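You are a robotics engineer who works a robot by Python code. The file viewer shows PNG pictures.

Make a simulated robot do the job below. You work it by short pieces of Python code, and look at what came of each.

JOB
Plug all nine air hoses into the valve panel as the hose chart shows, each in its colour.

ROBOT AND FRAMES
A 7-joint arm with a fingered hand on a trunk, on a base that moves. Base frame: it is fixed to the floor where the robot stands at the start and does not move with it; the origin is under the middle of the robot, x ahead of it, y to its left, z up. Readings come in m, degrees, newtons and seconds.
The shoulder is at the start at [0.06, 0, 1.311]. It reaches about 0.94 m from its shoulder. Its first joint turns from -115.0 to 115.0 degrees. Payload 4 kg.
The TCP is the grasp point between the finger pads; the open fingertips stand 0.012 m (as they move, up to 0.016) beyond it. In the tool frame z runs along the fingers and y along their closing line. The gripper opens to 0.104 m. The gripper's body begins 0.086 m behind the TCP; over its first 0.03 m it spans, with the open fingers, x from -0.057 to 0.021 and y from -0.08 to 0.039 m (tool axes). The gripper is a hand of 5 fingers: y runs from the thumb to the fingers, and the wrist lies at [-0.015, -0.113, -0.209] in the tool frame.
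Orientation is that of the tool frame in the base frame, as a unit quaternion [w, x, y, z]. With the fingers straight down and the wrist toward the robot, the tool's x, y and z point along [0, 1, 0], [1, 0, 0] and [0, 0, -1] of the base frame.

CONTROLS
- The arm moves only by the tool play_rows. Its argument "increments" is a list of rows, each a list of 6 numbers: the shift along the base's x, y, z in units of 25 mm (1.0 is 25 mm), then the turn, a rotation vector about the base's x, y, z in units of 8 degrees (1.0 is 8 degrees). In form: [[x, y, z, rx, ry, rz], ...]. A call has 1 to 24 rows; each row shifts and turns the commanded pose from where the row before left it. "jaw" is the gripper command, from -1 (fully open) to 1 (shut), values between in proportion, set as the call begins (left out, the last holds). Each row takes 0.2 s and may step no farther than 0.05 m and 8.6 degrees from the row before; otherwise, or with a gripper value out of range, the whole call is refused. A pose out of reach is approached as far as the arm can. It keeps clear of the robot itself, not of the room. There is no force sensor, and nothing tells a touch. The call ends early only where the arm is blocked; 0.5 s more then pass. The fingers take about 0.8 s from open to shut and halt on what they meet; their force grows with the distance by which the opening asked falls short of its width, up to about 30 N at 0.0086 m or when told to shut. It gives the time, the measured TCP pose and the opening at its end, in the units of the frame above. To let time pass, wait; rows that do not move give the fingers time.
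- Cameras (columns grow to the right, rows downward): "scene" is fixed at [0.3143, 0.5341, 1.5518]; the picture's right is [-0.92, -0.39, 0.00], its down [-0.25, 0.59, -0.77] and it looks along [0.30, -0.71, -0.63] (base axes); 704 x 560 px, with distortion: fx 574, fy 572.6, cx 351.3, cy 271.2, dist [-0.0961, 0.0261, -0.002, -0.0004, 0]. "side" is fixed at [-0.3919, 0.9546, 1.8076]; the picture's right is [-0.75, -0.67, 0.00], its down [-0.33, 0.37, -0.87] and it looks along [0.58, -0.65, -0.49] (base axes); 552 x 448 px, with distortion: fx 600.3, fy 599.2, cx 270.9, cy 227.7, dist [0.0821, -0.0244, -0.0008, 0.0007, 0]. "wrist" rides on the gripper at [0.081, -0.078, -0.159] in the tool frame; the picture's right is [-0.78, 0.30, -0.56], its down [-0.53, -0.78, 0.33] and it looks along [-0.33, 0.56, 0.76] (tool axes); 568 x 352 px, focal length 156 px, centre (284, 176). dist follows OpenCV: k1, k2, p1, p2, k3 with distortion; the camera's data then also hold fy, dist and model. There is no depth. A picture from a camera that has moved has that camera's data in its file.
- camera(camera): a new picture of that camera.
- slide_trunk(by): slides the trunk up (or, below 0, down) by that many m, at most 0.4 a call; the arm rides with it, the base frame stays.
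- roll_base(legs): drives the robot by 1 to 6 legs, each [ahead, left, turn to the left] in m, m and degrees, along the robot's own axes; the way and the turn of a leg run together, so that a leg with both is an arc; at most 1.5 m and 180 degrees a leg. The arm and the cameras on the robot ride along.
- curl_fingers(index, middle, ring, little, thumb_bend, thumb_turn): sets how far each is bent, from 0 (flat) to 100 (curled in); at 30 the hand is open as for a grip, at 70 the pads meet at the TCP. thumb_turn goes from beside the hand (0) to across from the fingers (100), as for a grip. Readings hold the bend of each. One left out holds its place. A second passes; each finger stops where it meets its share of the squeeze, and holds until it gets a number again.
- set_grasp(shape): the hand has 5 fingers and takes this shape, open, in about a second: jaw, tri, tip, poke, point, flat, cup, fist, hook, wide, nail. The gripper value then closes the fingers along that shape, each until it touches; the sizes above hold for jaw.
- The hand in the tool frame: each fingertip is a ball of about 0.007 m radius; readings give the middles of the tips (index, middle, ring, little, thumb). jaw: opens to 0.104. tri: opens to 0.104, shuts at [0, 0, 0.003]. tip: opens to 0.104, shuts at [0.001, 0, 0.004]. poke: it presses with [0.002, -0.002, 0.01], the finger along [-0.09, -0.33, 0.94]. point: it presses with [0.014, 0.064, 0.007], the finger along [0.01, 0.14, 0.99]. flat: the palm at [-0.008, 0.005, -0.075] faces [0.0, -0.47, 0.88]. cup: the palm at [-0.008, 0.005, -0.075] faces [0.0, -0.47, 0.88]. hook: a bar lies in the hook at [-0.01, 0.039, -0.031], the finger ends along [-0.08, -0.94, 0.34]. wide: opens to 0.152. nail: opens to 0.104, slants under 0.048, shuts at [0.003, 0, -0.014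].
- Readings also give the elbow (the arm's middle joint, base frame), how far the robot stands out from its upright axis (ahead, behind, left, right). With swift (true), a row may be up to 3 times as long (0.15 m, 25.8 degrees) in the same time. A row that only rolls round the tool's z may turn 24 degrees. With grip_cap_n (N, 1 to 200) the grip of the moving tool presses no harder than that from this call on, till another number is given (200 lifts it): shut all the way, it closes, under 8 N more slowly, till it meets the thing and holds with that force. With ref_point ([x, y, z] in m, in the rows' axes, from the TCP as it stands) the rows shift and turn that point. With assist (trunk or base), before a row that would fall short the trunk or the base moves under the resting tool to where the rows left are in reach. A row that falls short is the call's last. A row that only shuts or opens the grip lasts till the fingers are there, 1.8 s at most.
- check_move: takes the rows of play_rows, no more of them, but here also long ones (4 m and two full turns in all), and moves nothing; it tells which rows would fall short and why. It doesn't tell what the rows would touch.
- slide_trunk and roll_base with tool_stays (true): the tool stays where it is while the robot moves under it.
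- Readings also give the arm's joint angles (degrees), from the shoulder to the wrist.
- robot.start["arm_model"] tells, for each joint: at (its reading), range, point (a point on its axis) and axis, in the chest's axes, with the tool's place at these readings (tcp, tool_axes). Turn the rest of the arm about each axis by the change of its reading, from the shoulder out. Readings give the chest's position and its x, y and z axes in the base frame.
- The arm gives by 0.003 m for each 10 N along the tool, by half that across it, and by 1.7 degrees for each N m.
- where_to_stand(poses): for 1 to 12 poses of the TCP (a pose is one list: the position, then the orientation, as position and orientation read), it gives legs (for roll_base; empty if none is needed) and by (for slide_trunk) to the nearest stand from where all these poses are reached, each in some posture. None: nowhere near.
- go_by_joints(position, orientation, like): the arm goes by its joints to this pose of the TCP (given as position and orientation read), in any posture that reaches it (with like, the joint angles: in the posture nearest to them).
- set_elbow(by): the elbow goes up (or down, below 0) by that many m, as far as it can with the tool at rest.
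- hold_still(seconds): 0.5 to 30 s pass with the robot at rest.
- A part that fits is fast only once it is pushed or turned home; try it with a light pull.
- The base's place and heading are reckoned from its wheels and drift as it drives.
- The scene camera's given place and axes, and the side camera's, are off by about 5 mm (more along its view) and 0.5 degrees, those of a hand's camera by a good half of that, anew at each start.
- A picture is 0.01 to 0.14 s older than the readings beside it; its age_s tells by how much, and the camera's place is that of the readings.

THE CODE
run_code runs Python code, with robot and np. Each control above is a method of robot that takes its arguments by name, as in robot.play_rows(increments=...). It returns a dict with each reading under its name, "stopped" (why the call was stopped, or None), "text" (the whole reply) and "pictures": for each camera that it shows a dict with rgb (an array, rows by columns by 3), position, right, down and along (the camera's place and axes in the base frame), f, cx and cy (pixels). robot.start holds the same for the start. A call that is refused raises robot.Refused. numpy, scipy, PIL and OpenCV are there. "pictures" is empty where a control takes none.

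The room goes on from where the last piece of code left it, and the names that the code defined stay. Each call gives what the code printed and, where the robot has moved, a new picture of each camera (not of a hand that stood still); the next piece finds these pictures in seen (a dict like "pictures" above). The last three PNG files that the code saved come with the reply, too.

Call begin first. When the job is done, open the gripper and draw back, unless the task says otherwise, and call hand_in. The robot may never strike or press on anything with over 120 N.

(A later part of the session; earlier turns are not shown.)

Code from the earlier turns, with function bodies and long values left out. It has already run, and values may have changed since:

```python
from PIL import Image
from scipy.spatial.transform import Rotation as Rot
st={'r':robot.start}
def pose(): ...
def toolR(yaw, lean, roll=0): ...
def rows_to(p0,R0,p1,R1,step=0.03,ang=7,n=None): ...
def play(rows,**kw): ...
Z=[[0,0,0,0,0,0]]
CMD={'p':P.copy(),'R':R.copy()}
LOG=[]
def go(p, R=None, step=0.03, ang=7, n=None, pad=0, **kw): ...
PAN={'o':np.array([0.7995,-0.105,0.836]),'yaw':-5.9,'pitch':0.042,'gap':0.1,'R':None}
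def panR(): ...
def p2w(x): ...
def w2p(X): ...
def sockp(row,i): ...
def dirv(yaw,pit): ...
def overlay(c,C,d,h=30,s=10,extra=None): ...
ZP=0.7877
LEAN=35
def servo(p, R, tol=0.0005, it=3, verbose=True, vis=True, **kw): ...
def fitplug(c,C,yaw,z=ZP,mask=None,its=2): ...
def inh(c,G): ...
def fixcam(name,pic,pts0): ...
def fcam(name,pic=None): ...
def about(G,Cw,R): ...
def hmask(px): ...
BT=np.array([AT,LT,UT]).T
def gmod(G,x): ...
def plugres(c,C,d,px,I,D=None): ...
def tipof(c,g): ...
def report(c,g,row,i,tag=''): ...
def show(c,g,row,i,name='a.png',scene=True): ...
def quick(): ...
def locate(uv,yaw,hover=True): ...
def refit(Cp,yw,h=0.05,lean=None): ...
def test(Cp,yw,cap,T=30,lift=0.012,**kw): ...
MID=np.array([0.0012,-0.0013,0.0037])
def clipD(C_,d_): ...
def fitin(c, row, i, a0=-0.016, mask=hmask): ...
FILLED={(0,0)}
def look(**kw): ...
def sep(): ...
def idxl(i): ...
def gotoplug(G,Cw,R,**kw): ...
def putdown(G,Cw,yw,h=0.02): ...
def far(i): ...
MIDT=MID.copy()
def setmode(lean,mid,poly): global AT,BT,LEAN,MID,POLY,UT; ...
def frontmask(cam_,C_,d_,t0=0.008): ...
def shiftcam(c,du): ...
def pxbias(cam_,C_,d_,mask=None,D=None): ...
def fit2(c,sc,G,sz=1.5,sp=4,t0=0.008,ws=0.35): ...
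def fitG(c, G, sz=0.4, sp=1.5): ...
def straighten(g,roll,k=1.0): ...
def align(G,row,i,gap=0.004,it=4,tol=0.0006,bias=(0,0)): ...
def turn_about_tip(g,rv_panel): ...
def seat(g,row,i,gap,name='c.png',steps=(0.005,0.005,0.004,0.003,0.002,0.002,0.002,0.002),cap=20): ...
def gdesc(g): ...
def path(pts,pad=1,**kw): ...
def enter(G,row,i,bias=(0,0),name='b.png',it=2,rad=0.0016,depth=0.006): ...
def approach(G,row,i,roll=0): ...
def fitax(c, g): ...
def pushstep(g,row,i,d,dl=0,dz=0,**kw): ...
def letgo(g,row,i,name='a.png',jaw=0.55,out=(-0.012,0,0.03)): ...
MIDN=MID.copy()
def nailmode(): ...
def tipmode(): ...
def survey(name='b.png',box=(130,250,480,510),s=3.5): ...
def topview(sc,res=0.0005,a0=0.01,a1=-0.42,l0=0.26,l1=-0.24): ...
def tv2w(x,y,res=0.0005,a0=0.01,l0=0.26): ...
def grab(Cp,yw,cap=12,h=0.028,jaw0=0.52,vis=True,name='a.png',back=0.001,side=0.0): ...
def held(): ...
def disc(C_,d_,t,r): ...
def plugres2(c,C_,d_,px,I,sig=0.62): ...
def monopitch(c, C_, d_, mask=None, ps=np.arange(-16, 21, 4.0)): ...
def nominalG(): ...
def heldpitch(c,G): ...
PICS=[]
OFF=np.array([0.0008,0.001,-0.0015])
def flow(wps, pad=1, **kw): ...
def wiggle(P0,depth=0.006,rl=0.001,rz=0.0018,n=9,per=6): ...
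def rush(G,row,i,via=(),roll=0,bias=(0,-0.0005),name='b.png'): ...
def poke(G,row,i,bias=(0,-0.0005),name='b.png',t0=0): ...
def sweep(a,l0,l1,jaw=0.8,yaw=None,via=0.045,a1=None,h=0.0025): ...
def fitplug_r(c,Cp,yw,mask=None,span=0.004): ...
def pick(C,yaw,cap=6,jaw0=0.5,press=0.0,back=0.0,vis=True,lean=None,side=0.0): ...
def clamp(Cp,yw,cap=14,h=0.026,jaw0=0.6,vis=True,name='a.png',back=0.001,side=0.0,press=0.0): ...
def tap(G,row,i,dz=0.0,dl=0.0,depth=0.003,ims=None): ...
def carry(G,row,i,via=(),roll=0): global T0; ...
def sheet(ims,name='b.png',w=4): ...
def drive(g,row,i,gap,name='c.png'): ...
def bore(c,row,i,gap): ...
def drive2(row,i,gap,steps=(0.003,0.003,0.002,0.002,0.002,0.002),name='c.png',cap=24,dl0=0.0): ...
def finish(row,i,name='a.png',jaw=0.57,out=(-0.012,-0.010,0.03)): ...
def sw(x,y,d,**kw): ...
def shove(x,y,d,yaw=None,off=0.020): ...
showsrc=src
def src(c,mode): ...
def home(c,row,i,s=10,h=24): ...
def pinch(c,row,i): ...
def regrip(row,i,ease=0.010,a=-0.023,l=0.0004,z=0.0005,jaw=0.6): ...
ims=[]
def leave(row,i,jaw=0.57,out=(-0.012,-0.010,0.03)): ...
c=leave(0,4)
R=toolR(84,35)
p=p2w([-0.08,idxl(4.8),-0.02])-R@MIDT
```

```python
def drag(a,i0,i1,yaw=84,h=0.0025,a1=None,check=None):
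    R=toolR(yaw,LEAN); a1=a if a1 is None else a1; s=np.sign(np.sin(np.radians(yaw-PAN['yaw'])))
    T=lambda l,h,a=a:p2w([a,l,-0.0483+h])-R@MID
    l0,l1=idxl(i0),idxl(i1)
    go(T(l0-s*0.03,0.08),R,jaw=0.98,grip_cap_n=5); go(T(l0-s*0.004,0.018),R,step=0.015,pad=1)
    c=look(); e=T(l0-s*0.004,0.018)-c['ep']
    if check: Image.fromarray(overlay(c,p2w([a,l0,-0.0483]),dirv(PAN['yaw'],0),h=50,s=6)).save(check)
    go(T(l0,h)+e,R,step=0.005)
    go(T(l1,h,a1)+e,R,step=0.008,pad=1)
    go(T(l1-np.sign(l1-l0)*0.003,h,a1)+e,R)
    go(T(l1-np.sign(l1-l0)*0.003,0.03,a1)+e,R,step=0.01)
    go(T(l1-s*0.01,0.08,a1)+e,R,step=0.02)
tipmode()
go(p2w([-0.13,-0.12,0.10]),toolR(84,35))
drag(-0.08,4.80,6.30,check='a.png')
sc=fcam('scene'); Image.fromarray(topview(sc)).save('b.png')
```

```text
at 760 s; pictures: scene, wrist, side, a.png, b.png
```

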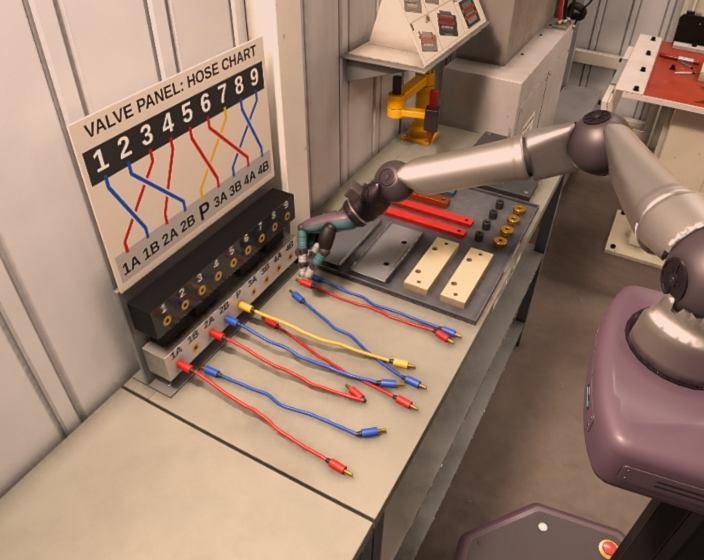

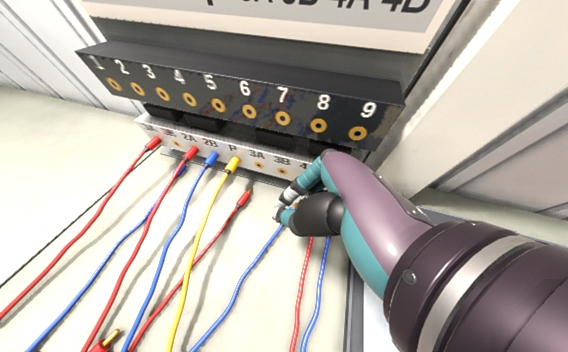

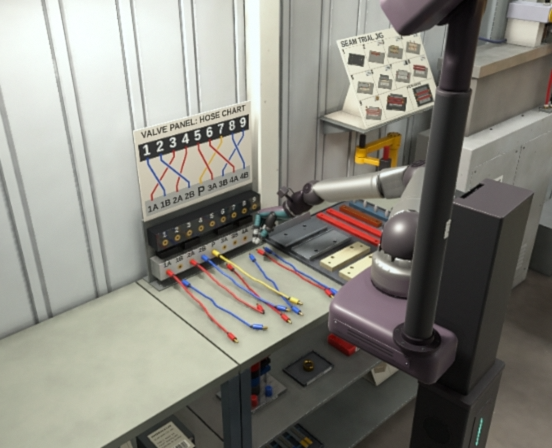

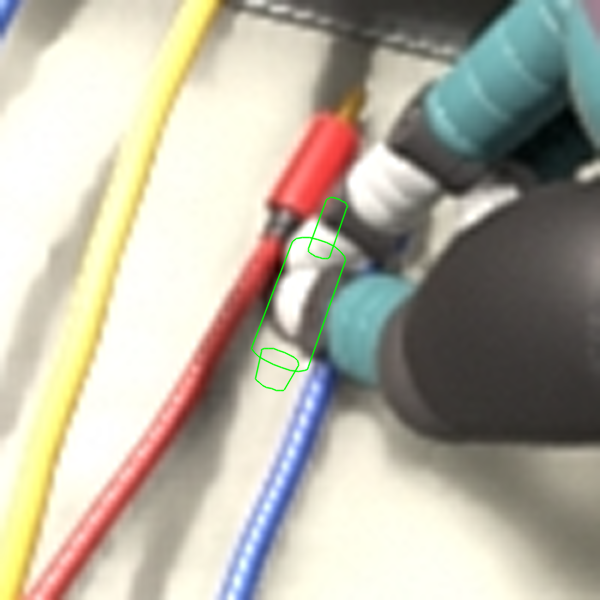

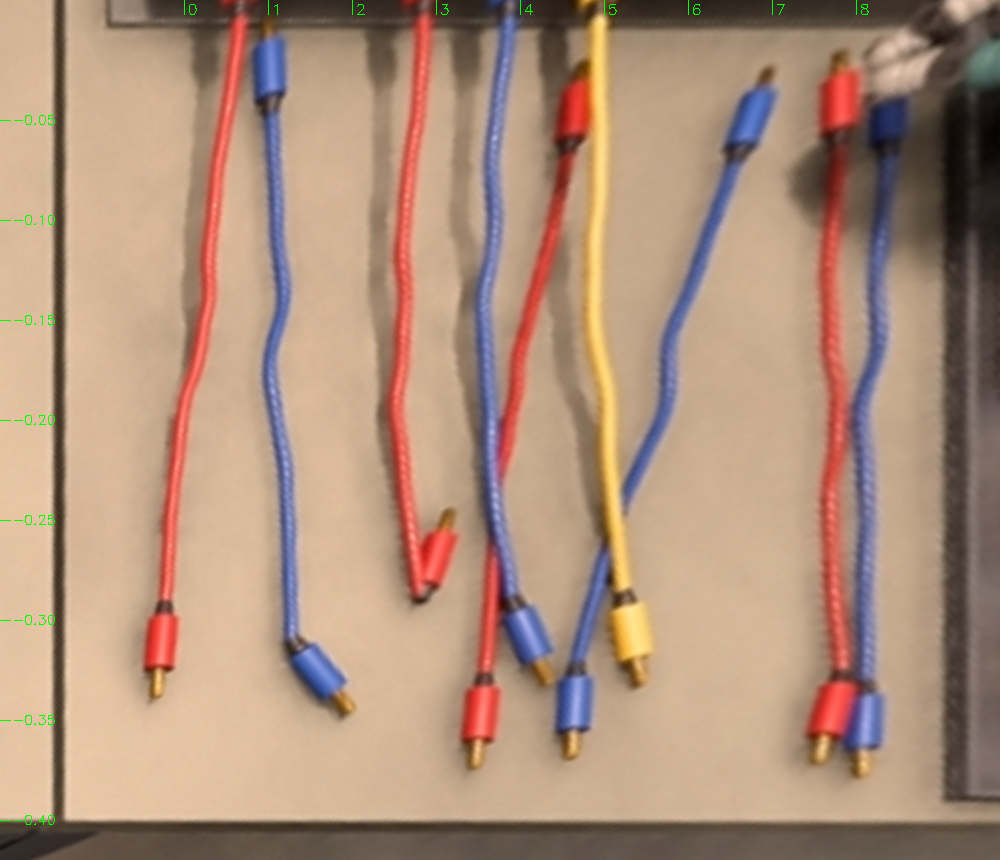

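```python
drag(-0.08,4.22,5.08,check='a.png')
sc=fcam('scene'); Image.fromarray(topview(sc)).save('b.png')
```

```text
at 773 s; pictures: scene, wrist, side, a.png, b.png
```

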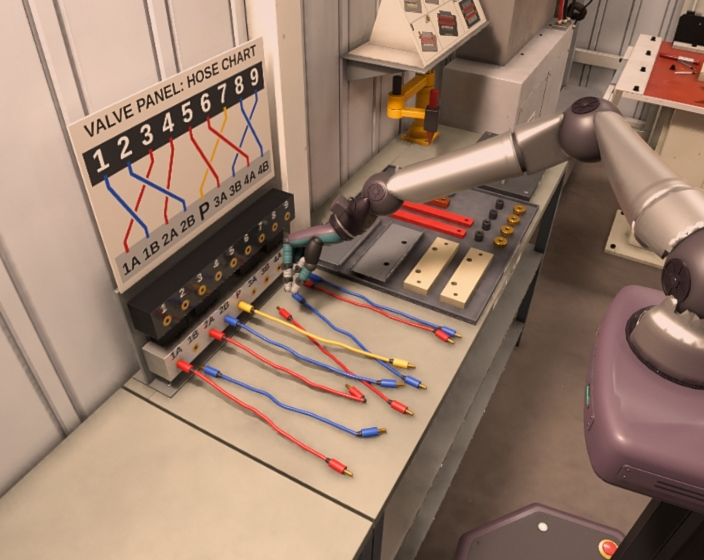

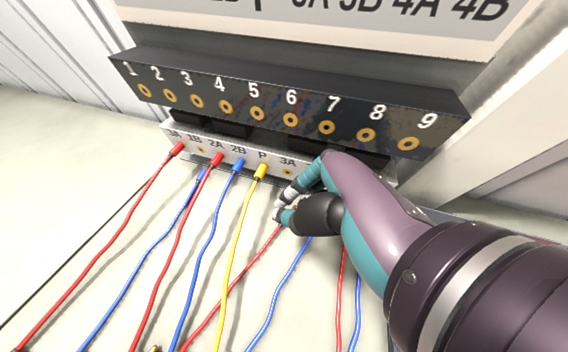

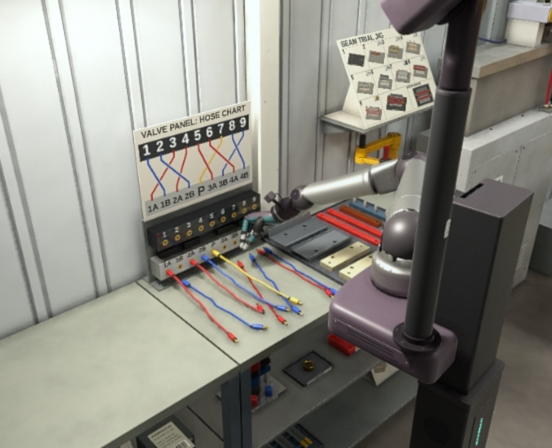

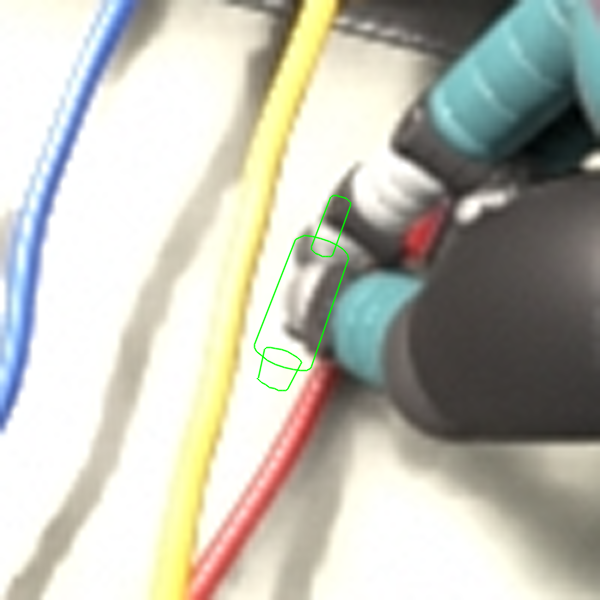

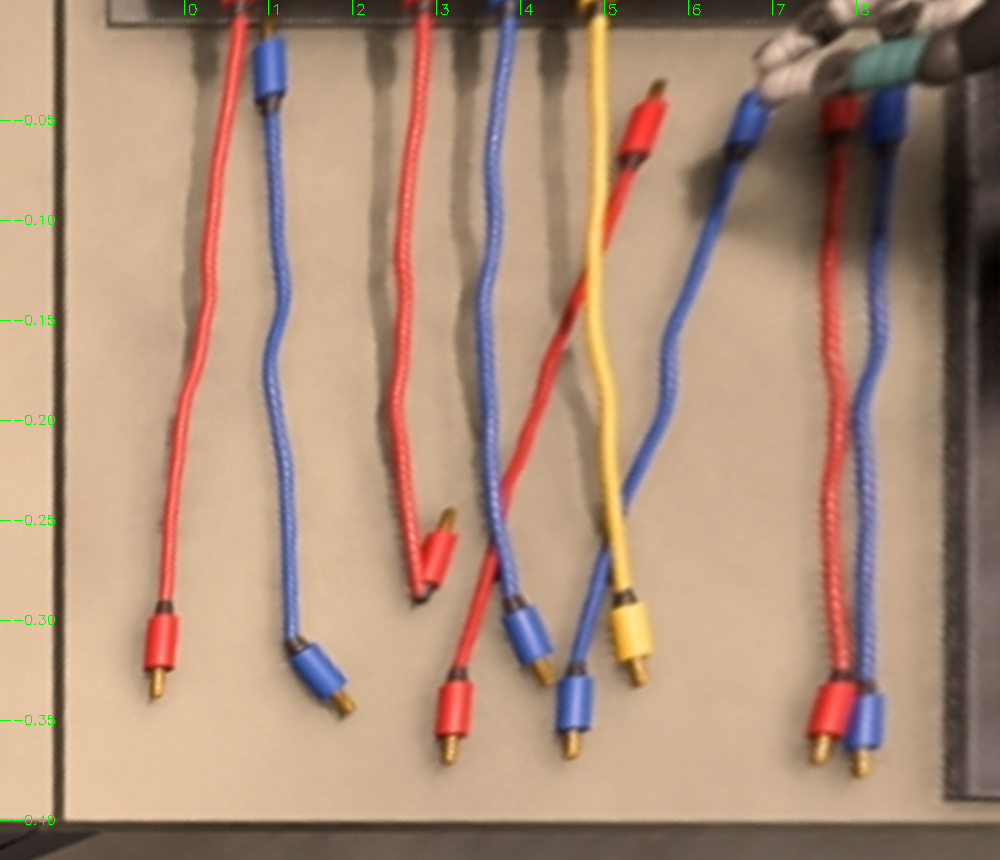

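```python
drag(-0.185,5.38,6.35)
sc=fcam('scene'); Image.fromarray(topview(sc)).save('b.png')
```

```text
at 784 s; pictures: scene, wrist, side, b.png
```

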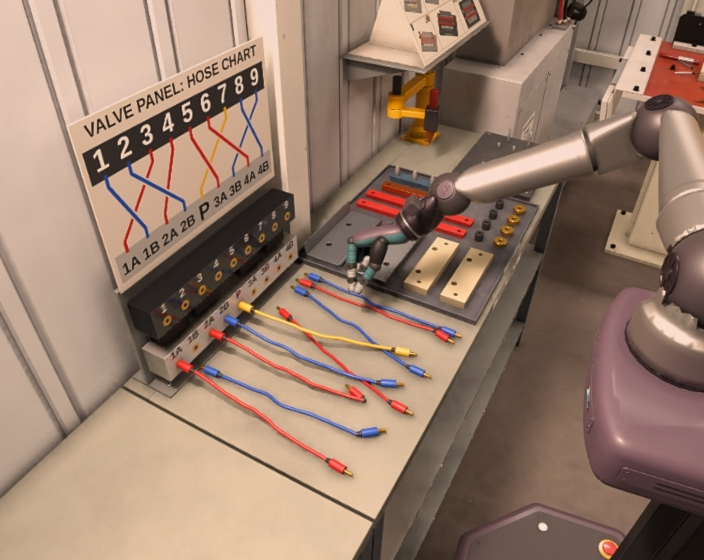

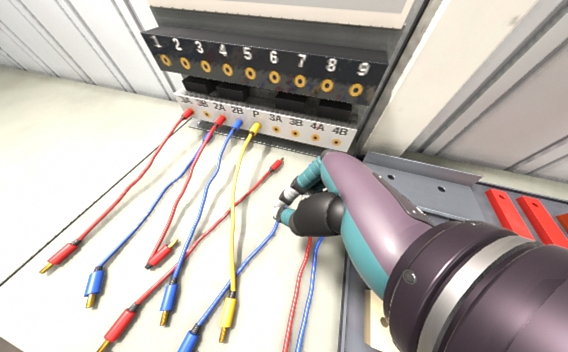

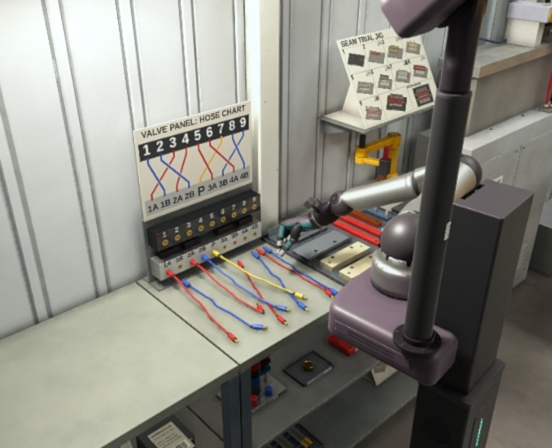

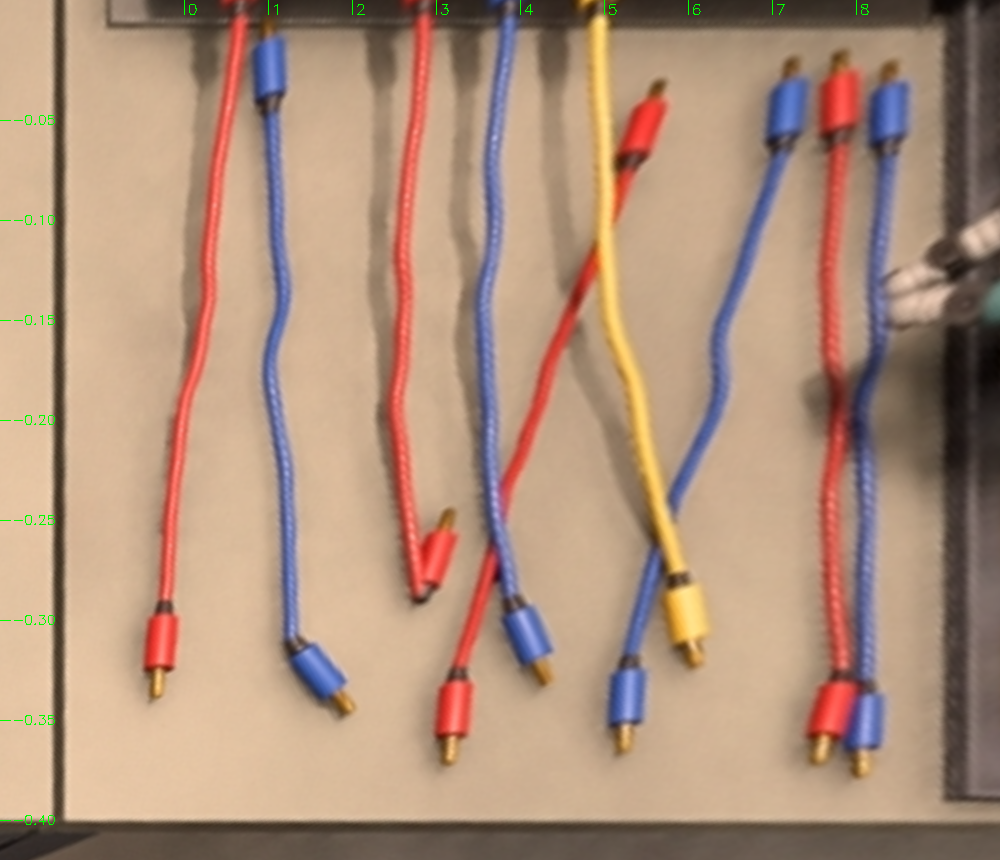

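```python
def seat(G,row,i,z0=-0.0015,dl=0.0007,n=4,depth=0.0025,dzs=0.0012,name='a.png',near=True):
    ims=[]; S=p2w(sockp(row,i))
    c=look(); g,x=fitG(c,G); t=report(c,g,row,i,'before'); print('   in-hand',np.round(x,1))
    if near:
        go(CMD['p']+panR()@((np.array([-0.0035,dl,z0])-t)*[1,0.9,0.9]),step=0.004,pad=1)
        c=look(); g,x=fitG(c,g); t=report(c,g,row,i,'near  ')
    ims.append(overlay(c,*inh(c,g),h=26,s=6,extra=[S]))
    P0=CMD['p']+panR()@((np.array([0,dl,z0])-t)*[1,0.7,0.7])
    path([P0+panR()@[a,0,0] for a in (-0.001,depth*0.5,depth)])
    for k in range(n+1):
        c=look(); PICS.append(c); gap,x2,gg=fitax(c,g); tt=w2p(tipof(c,gg))-sockp(row,i); ld=(CMD['p']-c['ep'])@panR()
        print('   gap',round(gap,1),'tip',np.round(tt*1000,1),'slip',np.round(x2,1),'lead',np.round(ld*1000,1),'sep',round(sep(),4),'t',round(st['r']['t']-T0,1))
        ims.append(overlay(c,*inh(c,gg),h=26,s=6,extra=[S]))
        if gap<12.2 or k==n or sep()<0.018: break
        go(CMD['p']+panR()@[0.0002,np.clip(-tt[1]*0.6,-0.001,0.001),dzs],pad=1)
    Image.fromarray(np.hstack(ims)).save(name); return g,gap
go(p2w([-0.13,-0.10,0.10]),toolR(-20,26))
nailmode()
Cp=tv2w(643,127); Cp[2]=ZP
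G=clamp(Cp,-26,cap=13,jaw0=0.56,name='c.png')
carry(G,0,5,roll=24)
g,gap=seat(G,0,5)
```

```text
refit [-3.3  1.9  0. ] 0.3 1.15
 low refit [-0.1  0.1  0. ] -0.2 1.2
 pick err [0.4 2.3 0.4]
 at bench: mid-plug mm [-0.8 -0.2  1. ] cmd-est [ 2.4  0.6 -2.6]
 closed [ 0.0042  0.0085 -0.0132] [ 0.0023 -0.0132 -0.0147] plug-MID (f,l,u) [ 0.8  0.4 -1.3]
 gripped sep 0.0217 fit [-0.1 -0.3  0.   1.6  0. ]
before tip(a,l,z)mm [-8.9 -0.   1.3] yaw,pitch [1.6 0.4] cmd-est [ 3.4  1.8 -2.5] gw 0.0072 n 3
   in-hand [ 0.1 -0.   0.   0.3  0. ]
near   tip(a,l,z)mm [-2.8  1.1 -2.3] yaw,pitch [1.6 0.4] cmd-est [ 2.8  1.4 -1.4] gw 0.0072 n 1
   gap 11.7 tip [ 1.8  0.7 -0.9] slip [-0.2  0.   0.2] lead [ 3.3  1.6 -2.3] sep 0.0227 t 5.0
at 803 s; pictures: scene, wrist, side, c.png, a.png
```

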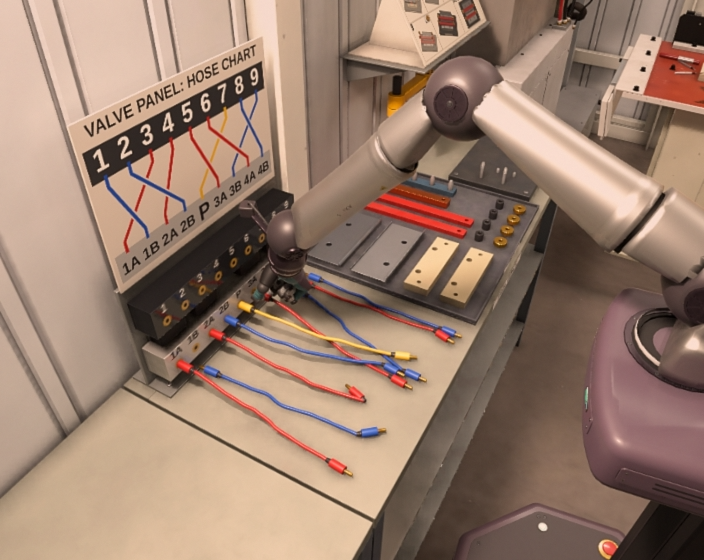

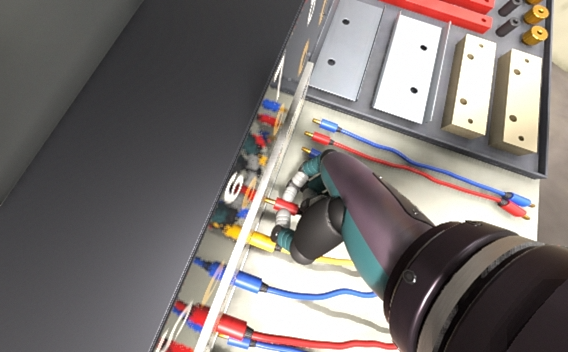

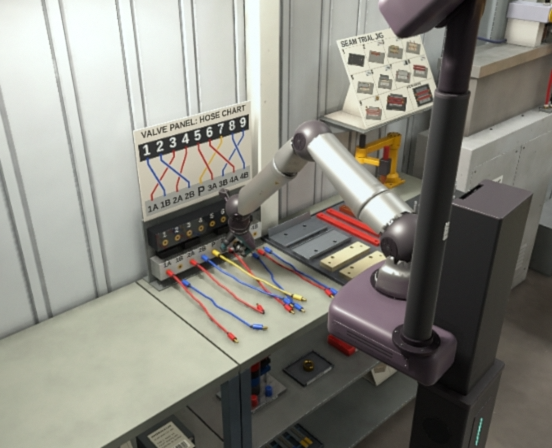

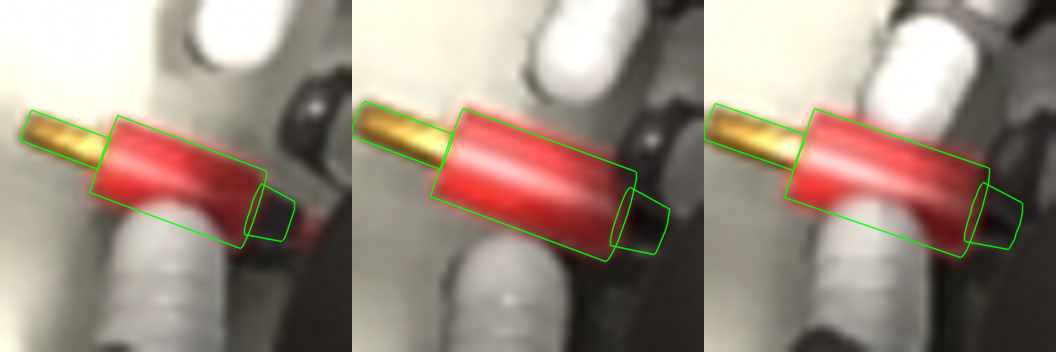

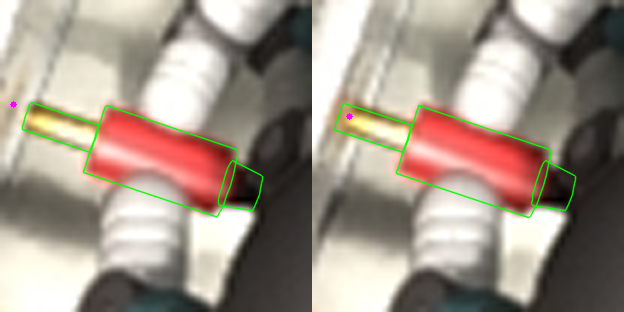

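```python
gap,im1,gg=pushstep(g,0,5,0.004,dz=0.0004)
if gap<9.5: gap=drive2(0,5,gap)
```

```text
push tip(a,l,z)mm [ 5.8 -0.1 -0.1] yaw,pitch [1.5 0.3] cmd-est [ 3.5  2.3 -2.7] gw 0.0071 n 0
   gap 8.1 slip [-0.4 -0.1  0.6] sep 0.0235
  gap,lat,yaw [ 6.6 -1.8 -4.9] mid lat -0.2 pinch [-19.7  -2.    0.4] lead [ 4.6  2.9 -2.2] sep 0.0219
  gap,lat,yaw [ 5.1 -0.9 -4.5] mid lat 0.5 pinch [-17.9  -1.3   0.6] lead [ 5.9  2.4 -2.4] sep 0.0219
  gap,lat,yaw [ 4.6 -0.6 -1.2] mid lat -0.2 pinch [-16.4  -1.5   0.2] lead [ 6.4  2.1 -1.9] sep 0.0213
  gap,lat,yaw [ 4.  -0.4  2.6] mid lat -1.2 pinch [-15.6  -1.6   0.5] lead [ 7.5  2.4 -2.3] sep 0.0213
  gap,lat,yaw [ 4.4 -0.3  2.6] mid lat -1.1 pinch [-15.2  -1.3   0.5] lead [ 9.2  2.9 -2.3] sep 0.0213
  gap,lat,yaw [ 3.9 -0.3  2.8] mid lat -1.2 pinch [-14.2  -1.2   1. ] lead [10.1  3.6 -2.8] sep 0.0213
at 809 s; pictures: scene, wrist, side, c.png
```

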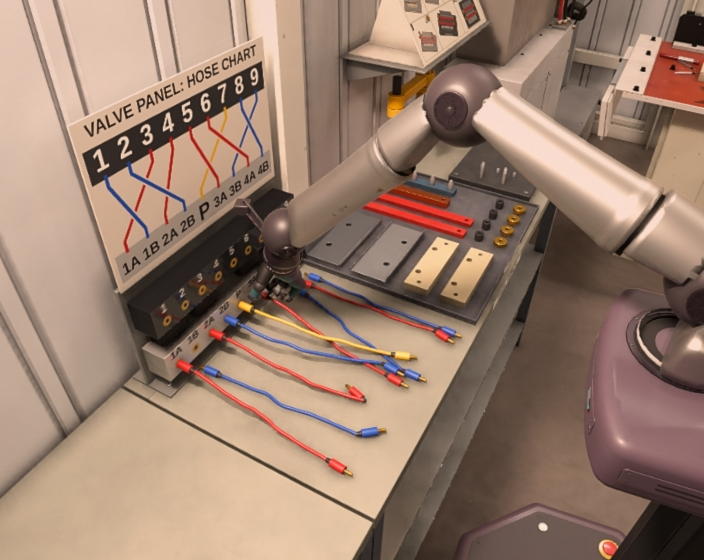

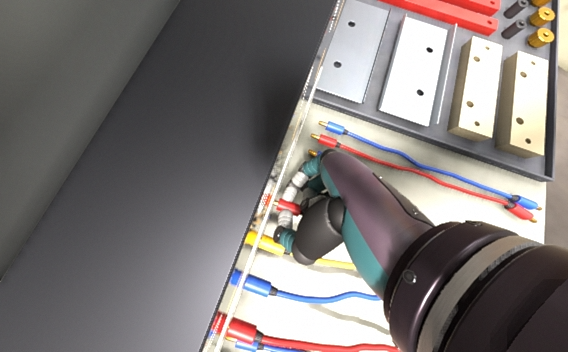

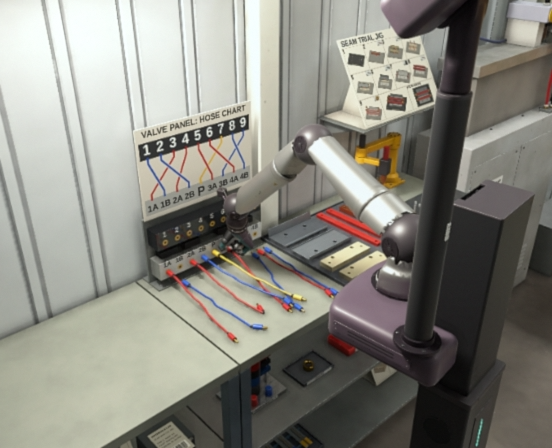

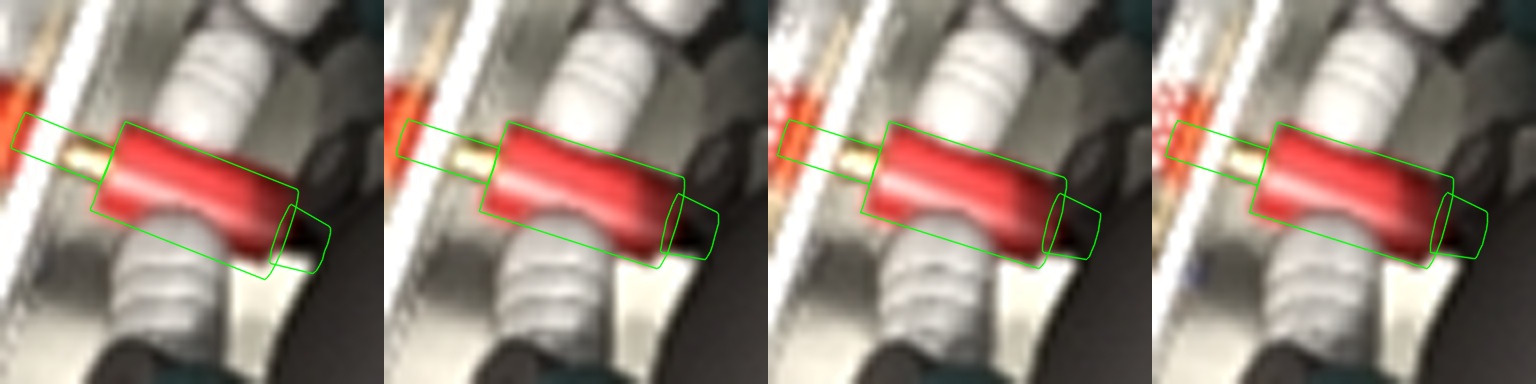

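```python
def stat(row,i,gap,ims=None):
    c=look(); x,m,tail=bore(c,row,i,gap); PICS.append(c)
    print('  gap,lat,yaw',np.round(x,1),'mid lat',round(tail,1),'pinch',np.round(pinch(c,row,i)*1000,1),'lead',np.round((CMD['p']-c['ep'])@panR()*1000,1),'sep',round(sep(),4))
    if ims is not None: ims.append(overlay(c,*m,h=24,s=7))
    return x[0]
ims=[]
for d in ([0,0.0015,0],[0,0.001,0],[0,0,-0.0015],[0,0,0.003]):
    go(CMD['p']+panR()@d,step=0.002,pad=1); gap=stat(0,5,gap-1,ims)
    if gap<1: break
Image.fromarray(np.hstack(ims)).save('a.png')
```

```text
gap,lat,yaw [ 3.6 -0.1  2.7] mid lat -0.8 pinch [-13.9  -0.8   1.1] lead [ 9.9  4.7 -2.8] sep 0.0223
  gap,lat,yaw [-2.6 -0.   1.8] mid lat -0.4 pinch [-10.7  -0.6   0.4] lead [ 6.6  5.4 -2.1] sep 0.0213
at 810 s; pictures: scene, wrist, side, a.png
```

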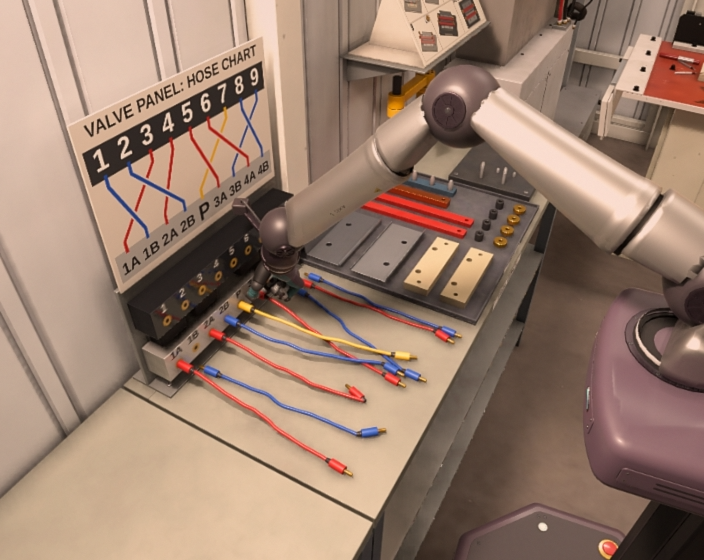

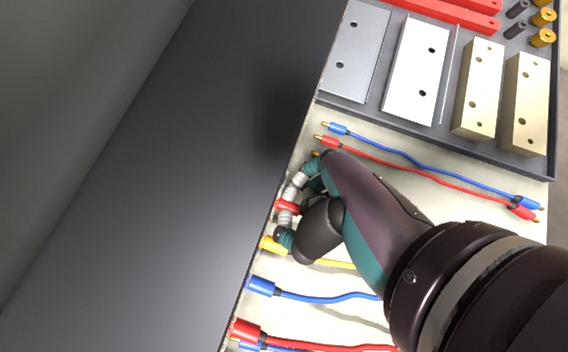

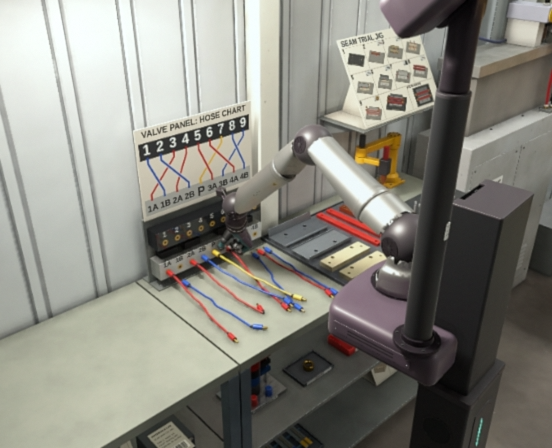

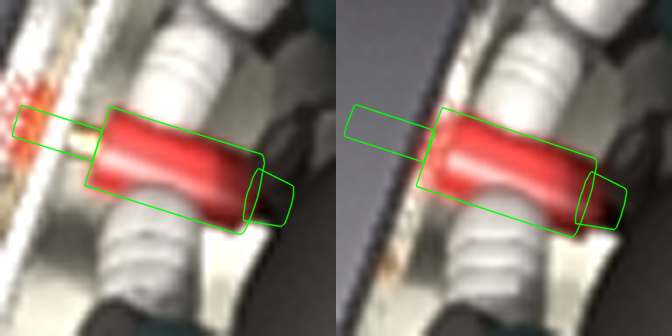

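```python
def finish2(row,i,name='a.png',jaw=0.57,out=(-0.012,-0.010,0.03),free=(0.003,0.0016)):
    ims=[]; c=look(); ld=(CMD['p']-c['ep'])@panR()
    go(CMD['p']+panR()@[free[0]-ld[0]-0.007,free[1]-ld[1],0],step=0.003,pad=1,jaw=1,grip_cap_n=14)
    print(' pull',end=''); g1=stat(row,i,0,ims)
    go(CMD['p']+panR()@[0.004,0,0]); c=leave(row,i,jaw,out); ims.append(home(c,row,i,s=7))
    Image.fromarray(np.hstack(ims)).save(name)
finish2(0,5)
sc=survey()
```

```text
pull  gap,lat,yaw [-0.6 -0.4 -4.9] mid lat 0.7 pinch [-12.7  -1.3   1.8] lead [-2.1  2.2 -3.6] sep 0.0223
   free: gap [-1.1  0.1 -0.1] 2
at 818 s; pictures: scene, wrist, side, a.png, b.png
```

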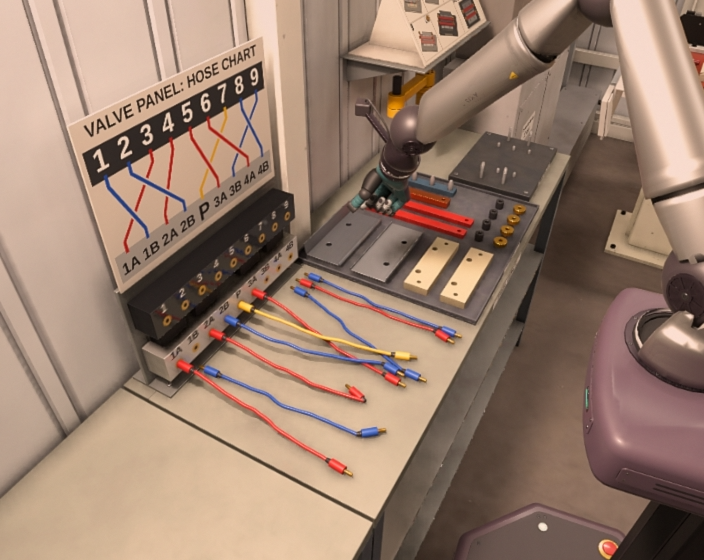

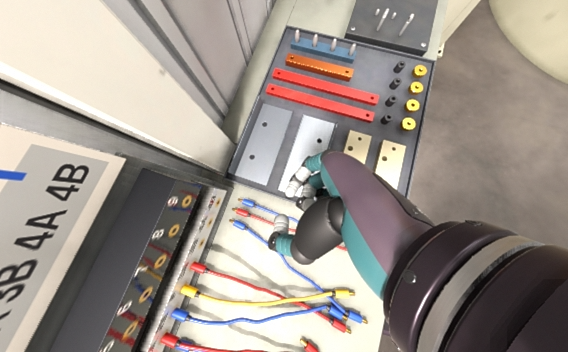

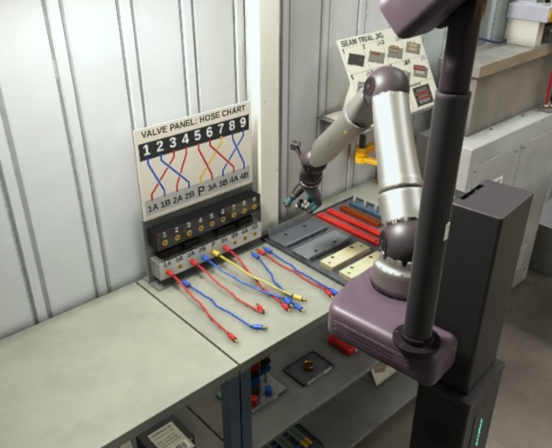

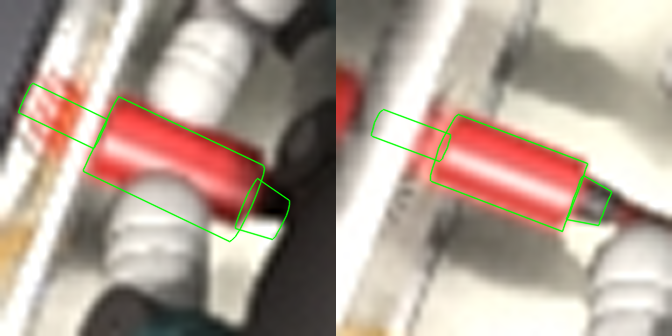

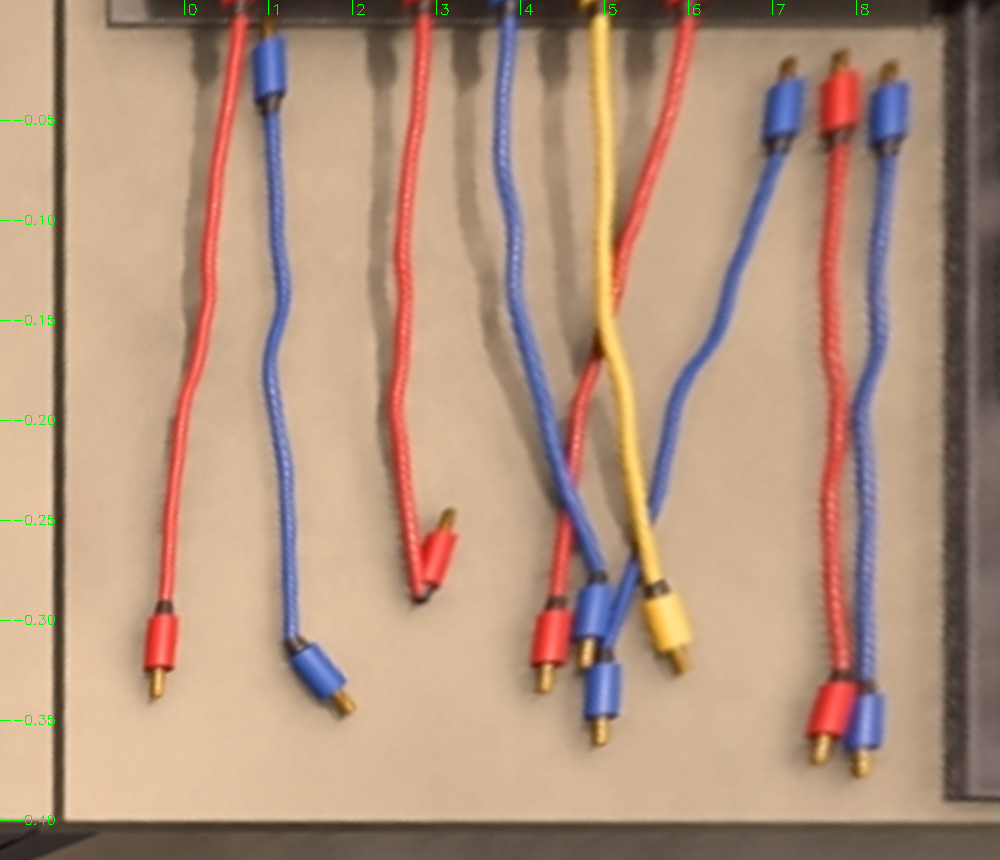

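```python
go(p2w([-0.13,-0.12,0.10]),toolR(84,35))
tipmode()
drag(-0.085,7.28,6.58)
sc=fcam('scene'); Image.fromarray(topview(sc)).save('b.png')
```

```text
at 833 s; pictures: scene, wrist, side, b.png
```

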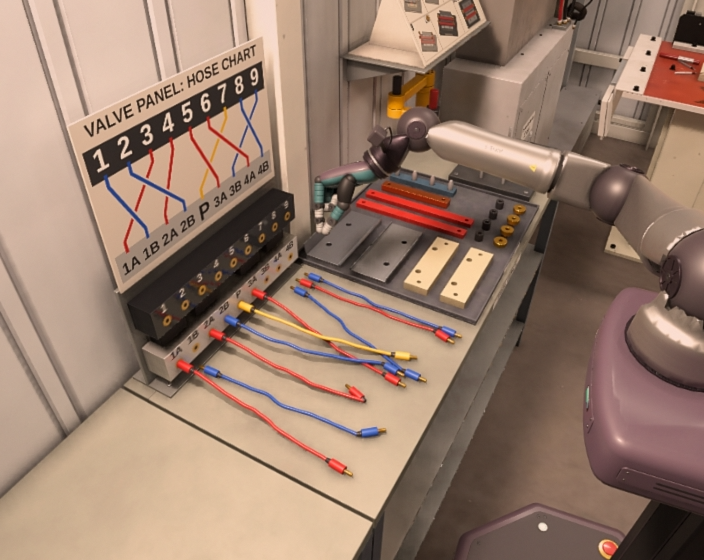

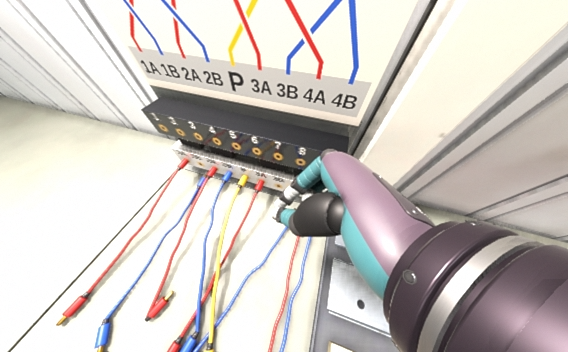

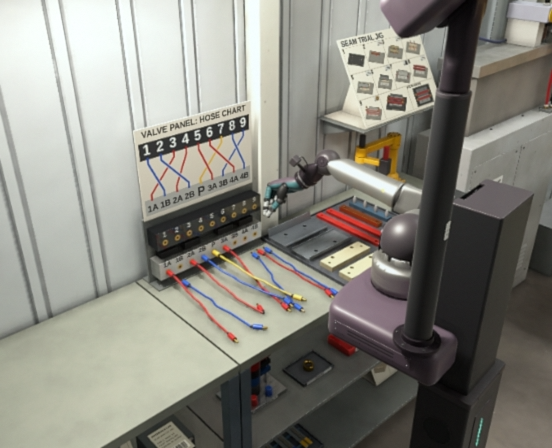

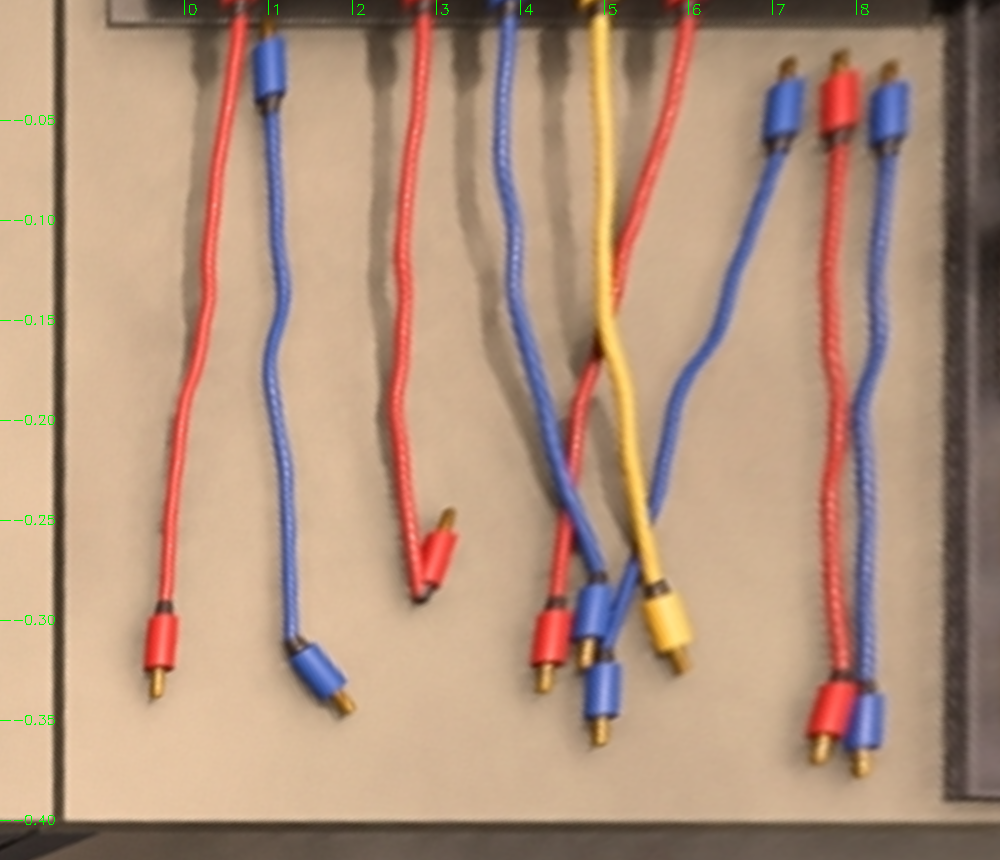

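```python
for L_ in LOG[-9:]:
    print(np.round(w2p(L_[0]),4),np.round(w2p(L_[2]),4),np.round(L_[4],0))
print(st['r']['text']); print(robot.start['arm_model'])
```

```text
[-0.13 -0.2   0.13] [-0.132  -0.2046  0.1286] [ 41.  44.  19.  96. 127. -22. -52.]
[-0.13 -0.12  0.1 ] [-0.1345 -0.1212  0.1028] [  78.   93.   82.   87.  116.  -38. -170.]
[-0.0837 -0.1709  0.034 ] [-0.1095 -0.1501  0.0667] [  75.  113.  101.   76.   96.  -54. -173.]
[-0.0837 -0.1449 -0.028 ] [-0.1094 -0.1447  0.0544] [  75.  114.  100.   77.   95.  -53. -173.]
[-0.0584 -0.1422 -0.1265] [-0.1094 -0.1448  0.0545] [  75.  114.  100.   77.   95.  -53. -173.]
[-0.0584 -0.1128 -0.1265] [-0.1091 -0.1135  0.0561] [  74.  114.   99.   80.   92.  -51. -168.]
[-0.0584 -0.1158 -0.1265] [-0.1079 -0.1172  0.0548] [  74.  113.   99.   80.   93.  -51. -168.]
[-0.0584 -0.1158 -0.099 ] [-0.1086 -0.1189  0.0814] [  74.  111.  100.   81.   94.  -53. -166.]
[-0.0584 -0.1228 -0.049 ] [-0.1104 -0.1259  0.1337] [  74.  106.  103.   82.   96.  -56. -164.]
t: 833.4
position: [0.6845, -0.2193, 0.9697]
orientation: [-0.199, 0.707, 0.64, 0.226]
grip_width: 0.0001
shape: tip
bend: [69.0, 99.0, 100.0, 100.0, 70.0, 100.0]
fingertips: [[0.0016, 0.0053, 0.004], [-0.0087, -0.0033, -0.0574], [-0.0253, -0.0044, -0.0636], [-0.037, -0.0065, -0.0691], [-0.0013, -0.0066, 0.0031]]
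joint angles: [74.2, 106.1, 102.7, 81.7, 96.5, -56.0, -163.8]
elbow: [0.2113, -0.3642, 1.074]
joints allow a turn about the tool's z of: [140.0, 0.0]
trunk travel left (down, up): [-0.751, 0.239]
robot x, y, heading: [0.0603, -0.0426, 0.1]
stands out: [0.662, 0.276, 0.276, 0.393]
chest position: [0.0618, -0.0405, 1.1724]
chest axes: [[1.0, -0.0002, -0.0013], [0.0002, 1.0, 0.0009], [0.0013, -0.0009, 1.0]]
{'at': [19.04, 39.4, -58.01, 116.31, -95.13, -65.57, 55.15], 'range': [[-112.0, 112.0], [-18.0, 155.0], [-147.0, 147.0], [2.0, 152.0], [-164.0, 164.0], [-115.0, 115.0], [-172.0, 172.0]], 'point': [[0.0587, 0.0004, -0.0998], [0.0586, 0.0004, 0.0002], [0.1216, -0.0213, 0.0814], [0.2684, -0.072, 0.2709], [0.2497, -0.1556, 0.1987], [0.2101, -0.3334, 0.0455], [0.2523, -0.3334, -0.0104]], 'axis': [[0.001, -0.0003, -1.0], [0.3262, 0.9453, 0.0], [0.5993, -0.2068, 0.7734], [0.7929, 0.2868, -0.5377], [-0.1665, -0.7468, -0.6438], [-0.6547, 0.572, -0.4942], [0.6025, 0.0001, -0.7981]], 'slides': [False, False, False, False, False, False, False], 'tcp': [0.3238, -0.3183, -0.1636], 'tool_axes': [[0.0005, 1.0, 0.0004], [1.0, -0.0005, 0.0009], [0.0009, 0.0004, -1.0]]}
at 833 s; pictures: none, as the robot has not moved
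```

```python
CMD['p'],CMD['R']=pose()
def ylr(R):
    # yaw, lean, roll of toolR
    M=R@np.array([[1,0,0],[0,-1,0],[0,0,-1.]]); z,x,y=Rot.from_matrix(M).as_euler('ZXY',degrees=True); return np.round([z,-y,x])
last=None
for L_ in LOG[-135:]:
    if last is None or np.abs(np.array(L_[4])-last).max()>8:
        print(np.round(w2p(L_[2]),3),ylr(L_[3]),np.round(L_[4],0)); last=np.array(L_[4])
showsrc('ik');showsrc('fk');showsrc('upd')
```

```text
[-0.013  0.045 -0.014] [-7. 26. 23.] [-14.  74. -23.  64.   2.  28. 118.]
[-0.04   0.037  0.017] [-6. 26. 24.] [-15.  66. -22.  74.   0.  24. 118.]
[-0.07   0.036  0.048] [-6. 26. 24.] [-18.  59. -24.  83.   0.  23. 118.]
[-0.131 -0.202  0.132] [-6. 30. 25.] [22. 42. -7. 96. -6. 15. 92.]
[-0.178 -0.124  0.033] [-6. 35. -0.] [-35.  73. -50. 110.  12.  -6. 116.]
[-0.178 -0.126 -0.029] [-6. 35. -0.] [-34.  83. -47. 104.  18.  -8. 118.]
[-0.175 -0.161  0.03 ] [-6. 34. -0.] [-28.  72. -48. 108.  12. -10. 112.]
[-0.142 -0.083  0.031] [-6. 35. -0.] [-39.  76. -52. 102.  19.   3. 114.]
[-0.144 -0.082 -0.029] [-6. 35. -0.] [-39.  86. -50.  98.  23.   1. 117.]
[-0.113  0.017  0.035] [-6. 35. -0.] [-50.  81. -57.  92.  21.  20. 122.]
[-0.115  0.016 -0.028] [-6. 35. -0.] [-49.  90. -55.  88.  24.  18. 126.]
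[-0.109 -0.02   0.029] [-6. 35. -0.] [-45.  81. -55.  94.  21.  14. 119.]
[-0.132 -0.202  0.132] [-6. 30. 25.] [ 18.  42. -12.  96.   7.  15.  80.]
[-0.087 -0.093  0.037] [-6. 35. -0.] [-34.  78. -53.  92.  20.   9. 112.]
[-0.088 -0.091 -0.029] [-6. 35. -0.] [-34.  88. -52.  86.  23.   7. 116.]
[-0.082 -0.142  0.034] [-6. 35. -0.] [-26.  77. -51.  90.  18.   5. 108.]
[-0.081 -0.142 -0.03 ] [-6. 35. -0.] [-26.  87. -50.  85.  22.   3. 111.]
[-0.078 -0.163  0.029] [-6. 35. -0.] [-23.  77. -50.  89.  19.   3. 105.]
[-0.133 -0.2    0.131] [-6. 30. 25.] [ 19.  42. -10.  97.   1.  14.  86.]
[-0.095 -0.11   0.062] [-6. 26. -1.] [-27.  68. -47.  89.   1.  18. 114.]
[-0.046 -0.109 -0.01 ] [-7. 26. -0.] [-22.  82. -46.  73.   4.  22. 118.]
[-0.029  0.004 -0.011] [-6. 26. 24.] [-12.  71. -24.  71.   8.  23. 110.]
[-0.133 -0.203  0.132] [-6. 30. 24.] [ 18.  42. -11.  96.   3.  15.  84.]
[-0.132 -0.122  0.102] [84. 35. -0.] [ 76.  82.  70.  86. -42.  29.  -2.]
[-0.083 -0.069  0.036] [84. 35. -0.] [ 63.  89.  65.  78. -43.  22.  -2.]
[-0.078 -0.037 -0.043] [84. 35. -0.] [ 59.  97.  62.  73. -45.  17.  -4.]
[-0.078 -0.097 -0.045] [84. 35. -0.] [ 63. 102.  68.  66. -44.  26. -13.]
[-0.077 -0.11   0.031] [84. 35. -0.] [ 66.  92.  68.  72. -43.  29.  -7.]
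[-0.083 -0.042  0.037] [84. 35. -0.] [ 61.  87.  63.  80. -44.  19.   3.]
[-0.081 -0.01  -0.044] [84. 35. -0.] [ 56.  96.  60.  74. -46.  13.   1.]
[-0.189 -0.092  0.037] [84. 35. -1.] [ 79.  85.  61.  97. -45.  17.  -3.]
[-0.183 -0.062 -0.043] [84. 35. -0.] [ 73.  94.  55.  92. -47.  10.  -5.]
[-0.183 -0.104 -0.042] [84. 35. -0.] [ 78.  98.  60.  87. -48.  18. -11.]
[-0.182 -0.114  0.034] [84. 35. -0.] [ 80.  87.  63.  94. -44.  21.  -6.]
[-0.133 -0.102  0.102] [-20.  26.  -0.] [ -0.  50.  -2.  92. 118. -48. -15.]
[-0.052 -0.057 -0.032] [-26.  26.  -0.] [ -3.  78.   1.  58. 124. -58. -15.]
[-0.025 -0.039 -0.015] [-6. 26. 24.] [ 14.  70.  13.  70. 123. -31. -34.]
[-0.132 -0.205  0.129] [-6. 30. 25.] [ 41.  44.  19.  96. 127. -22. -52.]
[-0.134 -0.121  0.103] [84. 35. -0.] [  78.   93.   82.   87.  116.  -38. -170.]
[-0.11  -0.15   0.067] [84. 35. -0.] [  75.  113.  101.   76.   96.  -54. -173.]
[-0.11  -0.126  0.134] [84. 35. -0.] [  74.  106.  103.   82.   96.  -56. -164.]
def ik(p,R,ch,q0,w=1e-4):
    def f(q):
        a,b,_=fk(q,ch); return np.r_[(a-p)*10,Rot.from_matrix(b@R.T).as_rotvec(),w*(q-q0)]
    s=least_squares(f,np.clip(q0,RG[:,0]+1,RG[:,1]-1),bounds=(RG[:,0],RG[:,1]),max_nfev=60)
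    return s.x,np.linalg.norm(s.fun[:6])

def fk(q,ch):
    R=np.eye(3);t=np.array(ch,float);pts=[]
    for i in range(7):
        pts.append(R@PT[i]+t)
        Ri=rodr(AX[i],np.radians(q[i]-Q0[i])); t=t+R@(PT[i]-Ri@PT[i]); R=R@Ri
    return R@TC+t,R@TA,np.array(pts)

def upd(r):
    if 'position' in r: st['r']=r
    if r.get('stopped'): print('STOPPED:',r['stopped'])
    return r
at 833 s; pictures: none, as the robot has not moved
```

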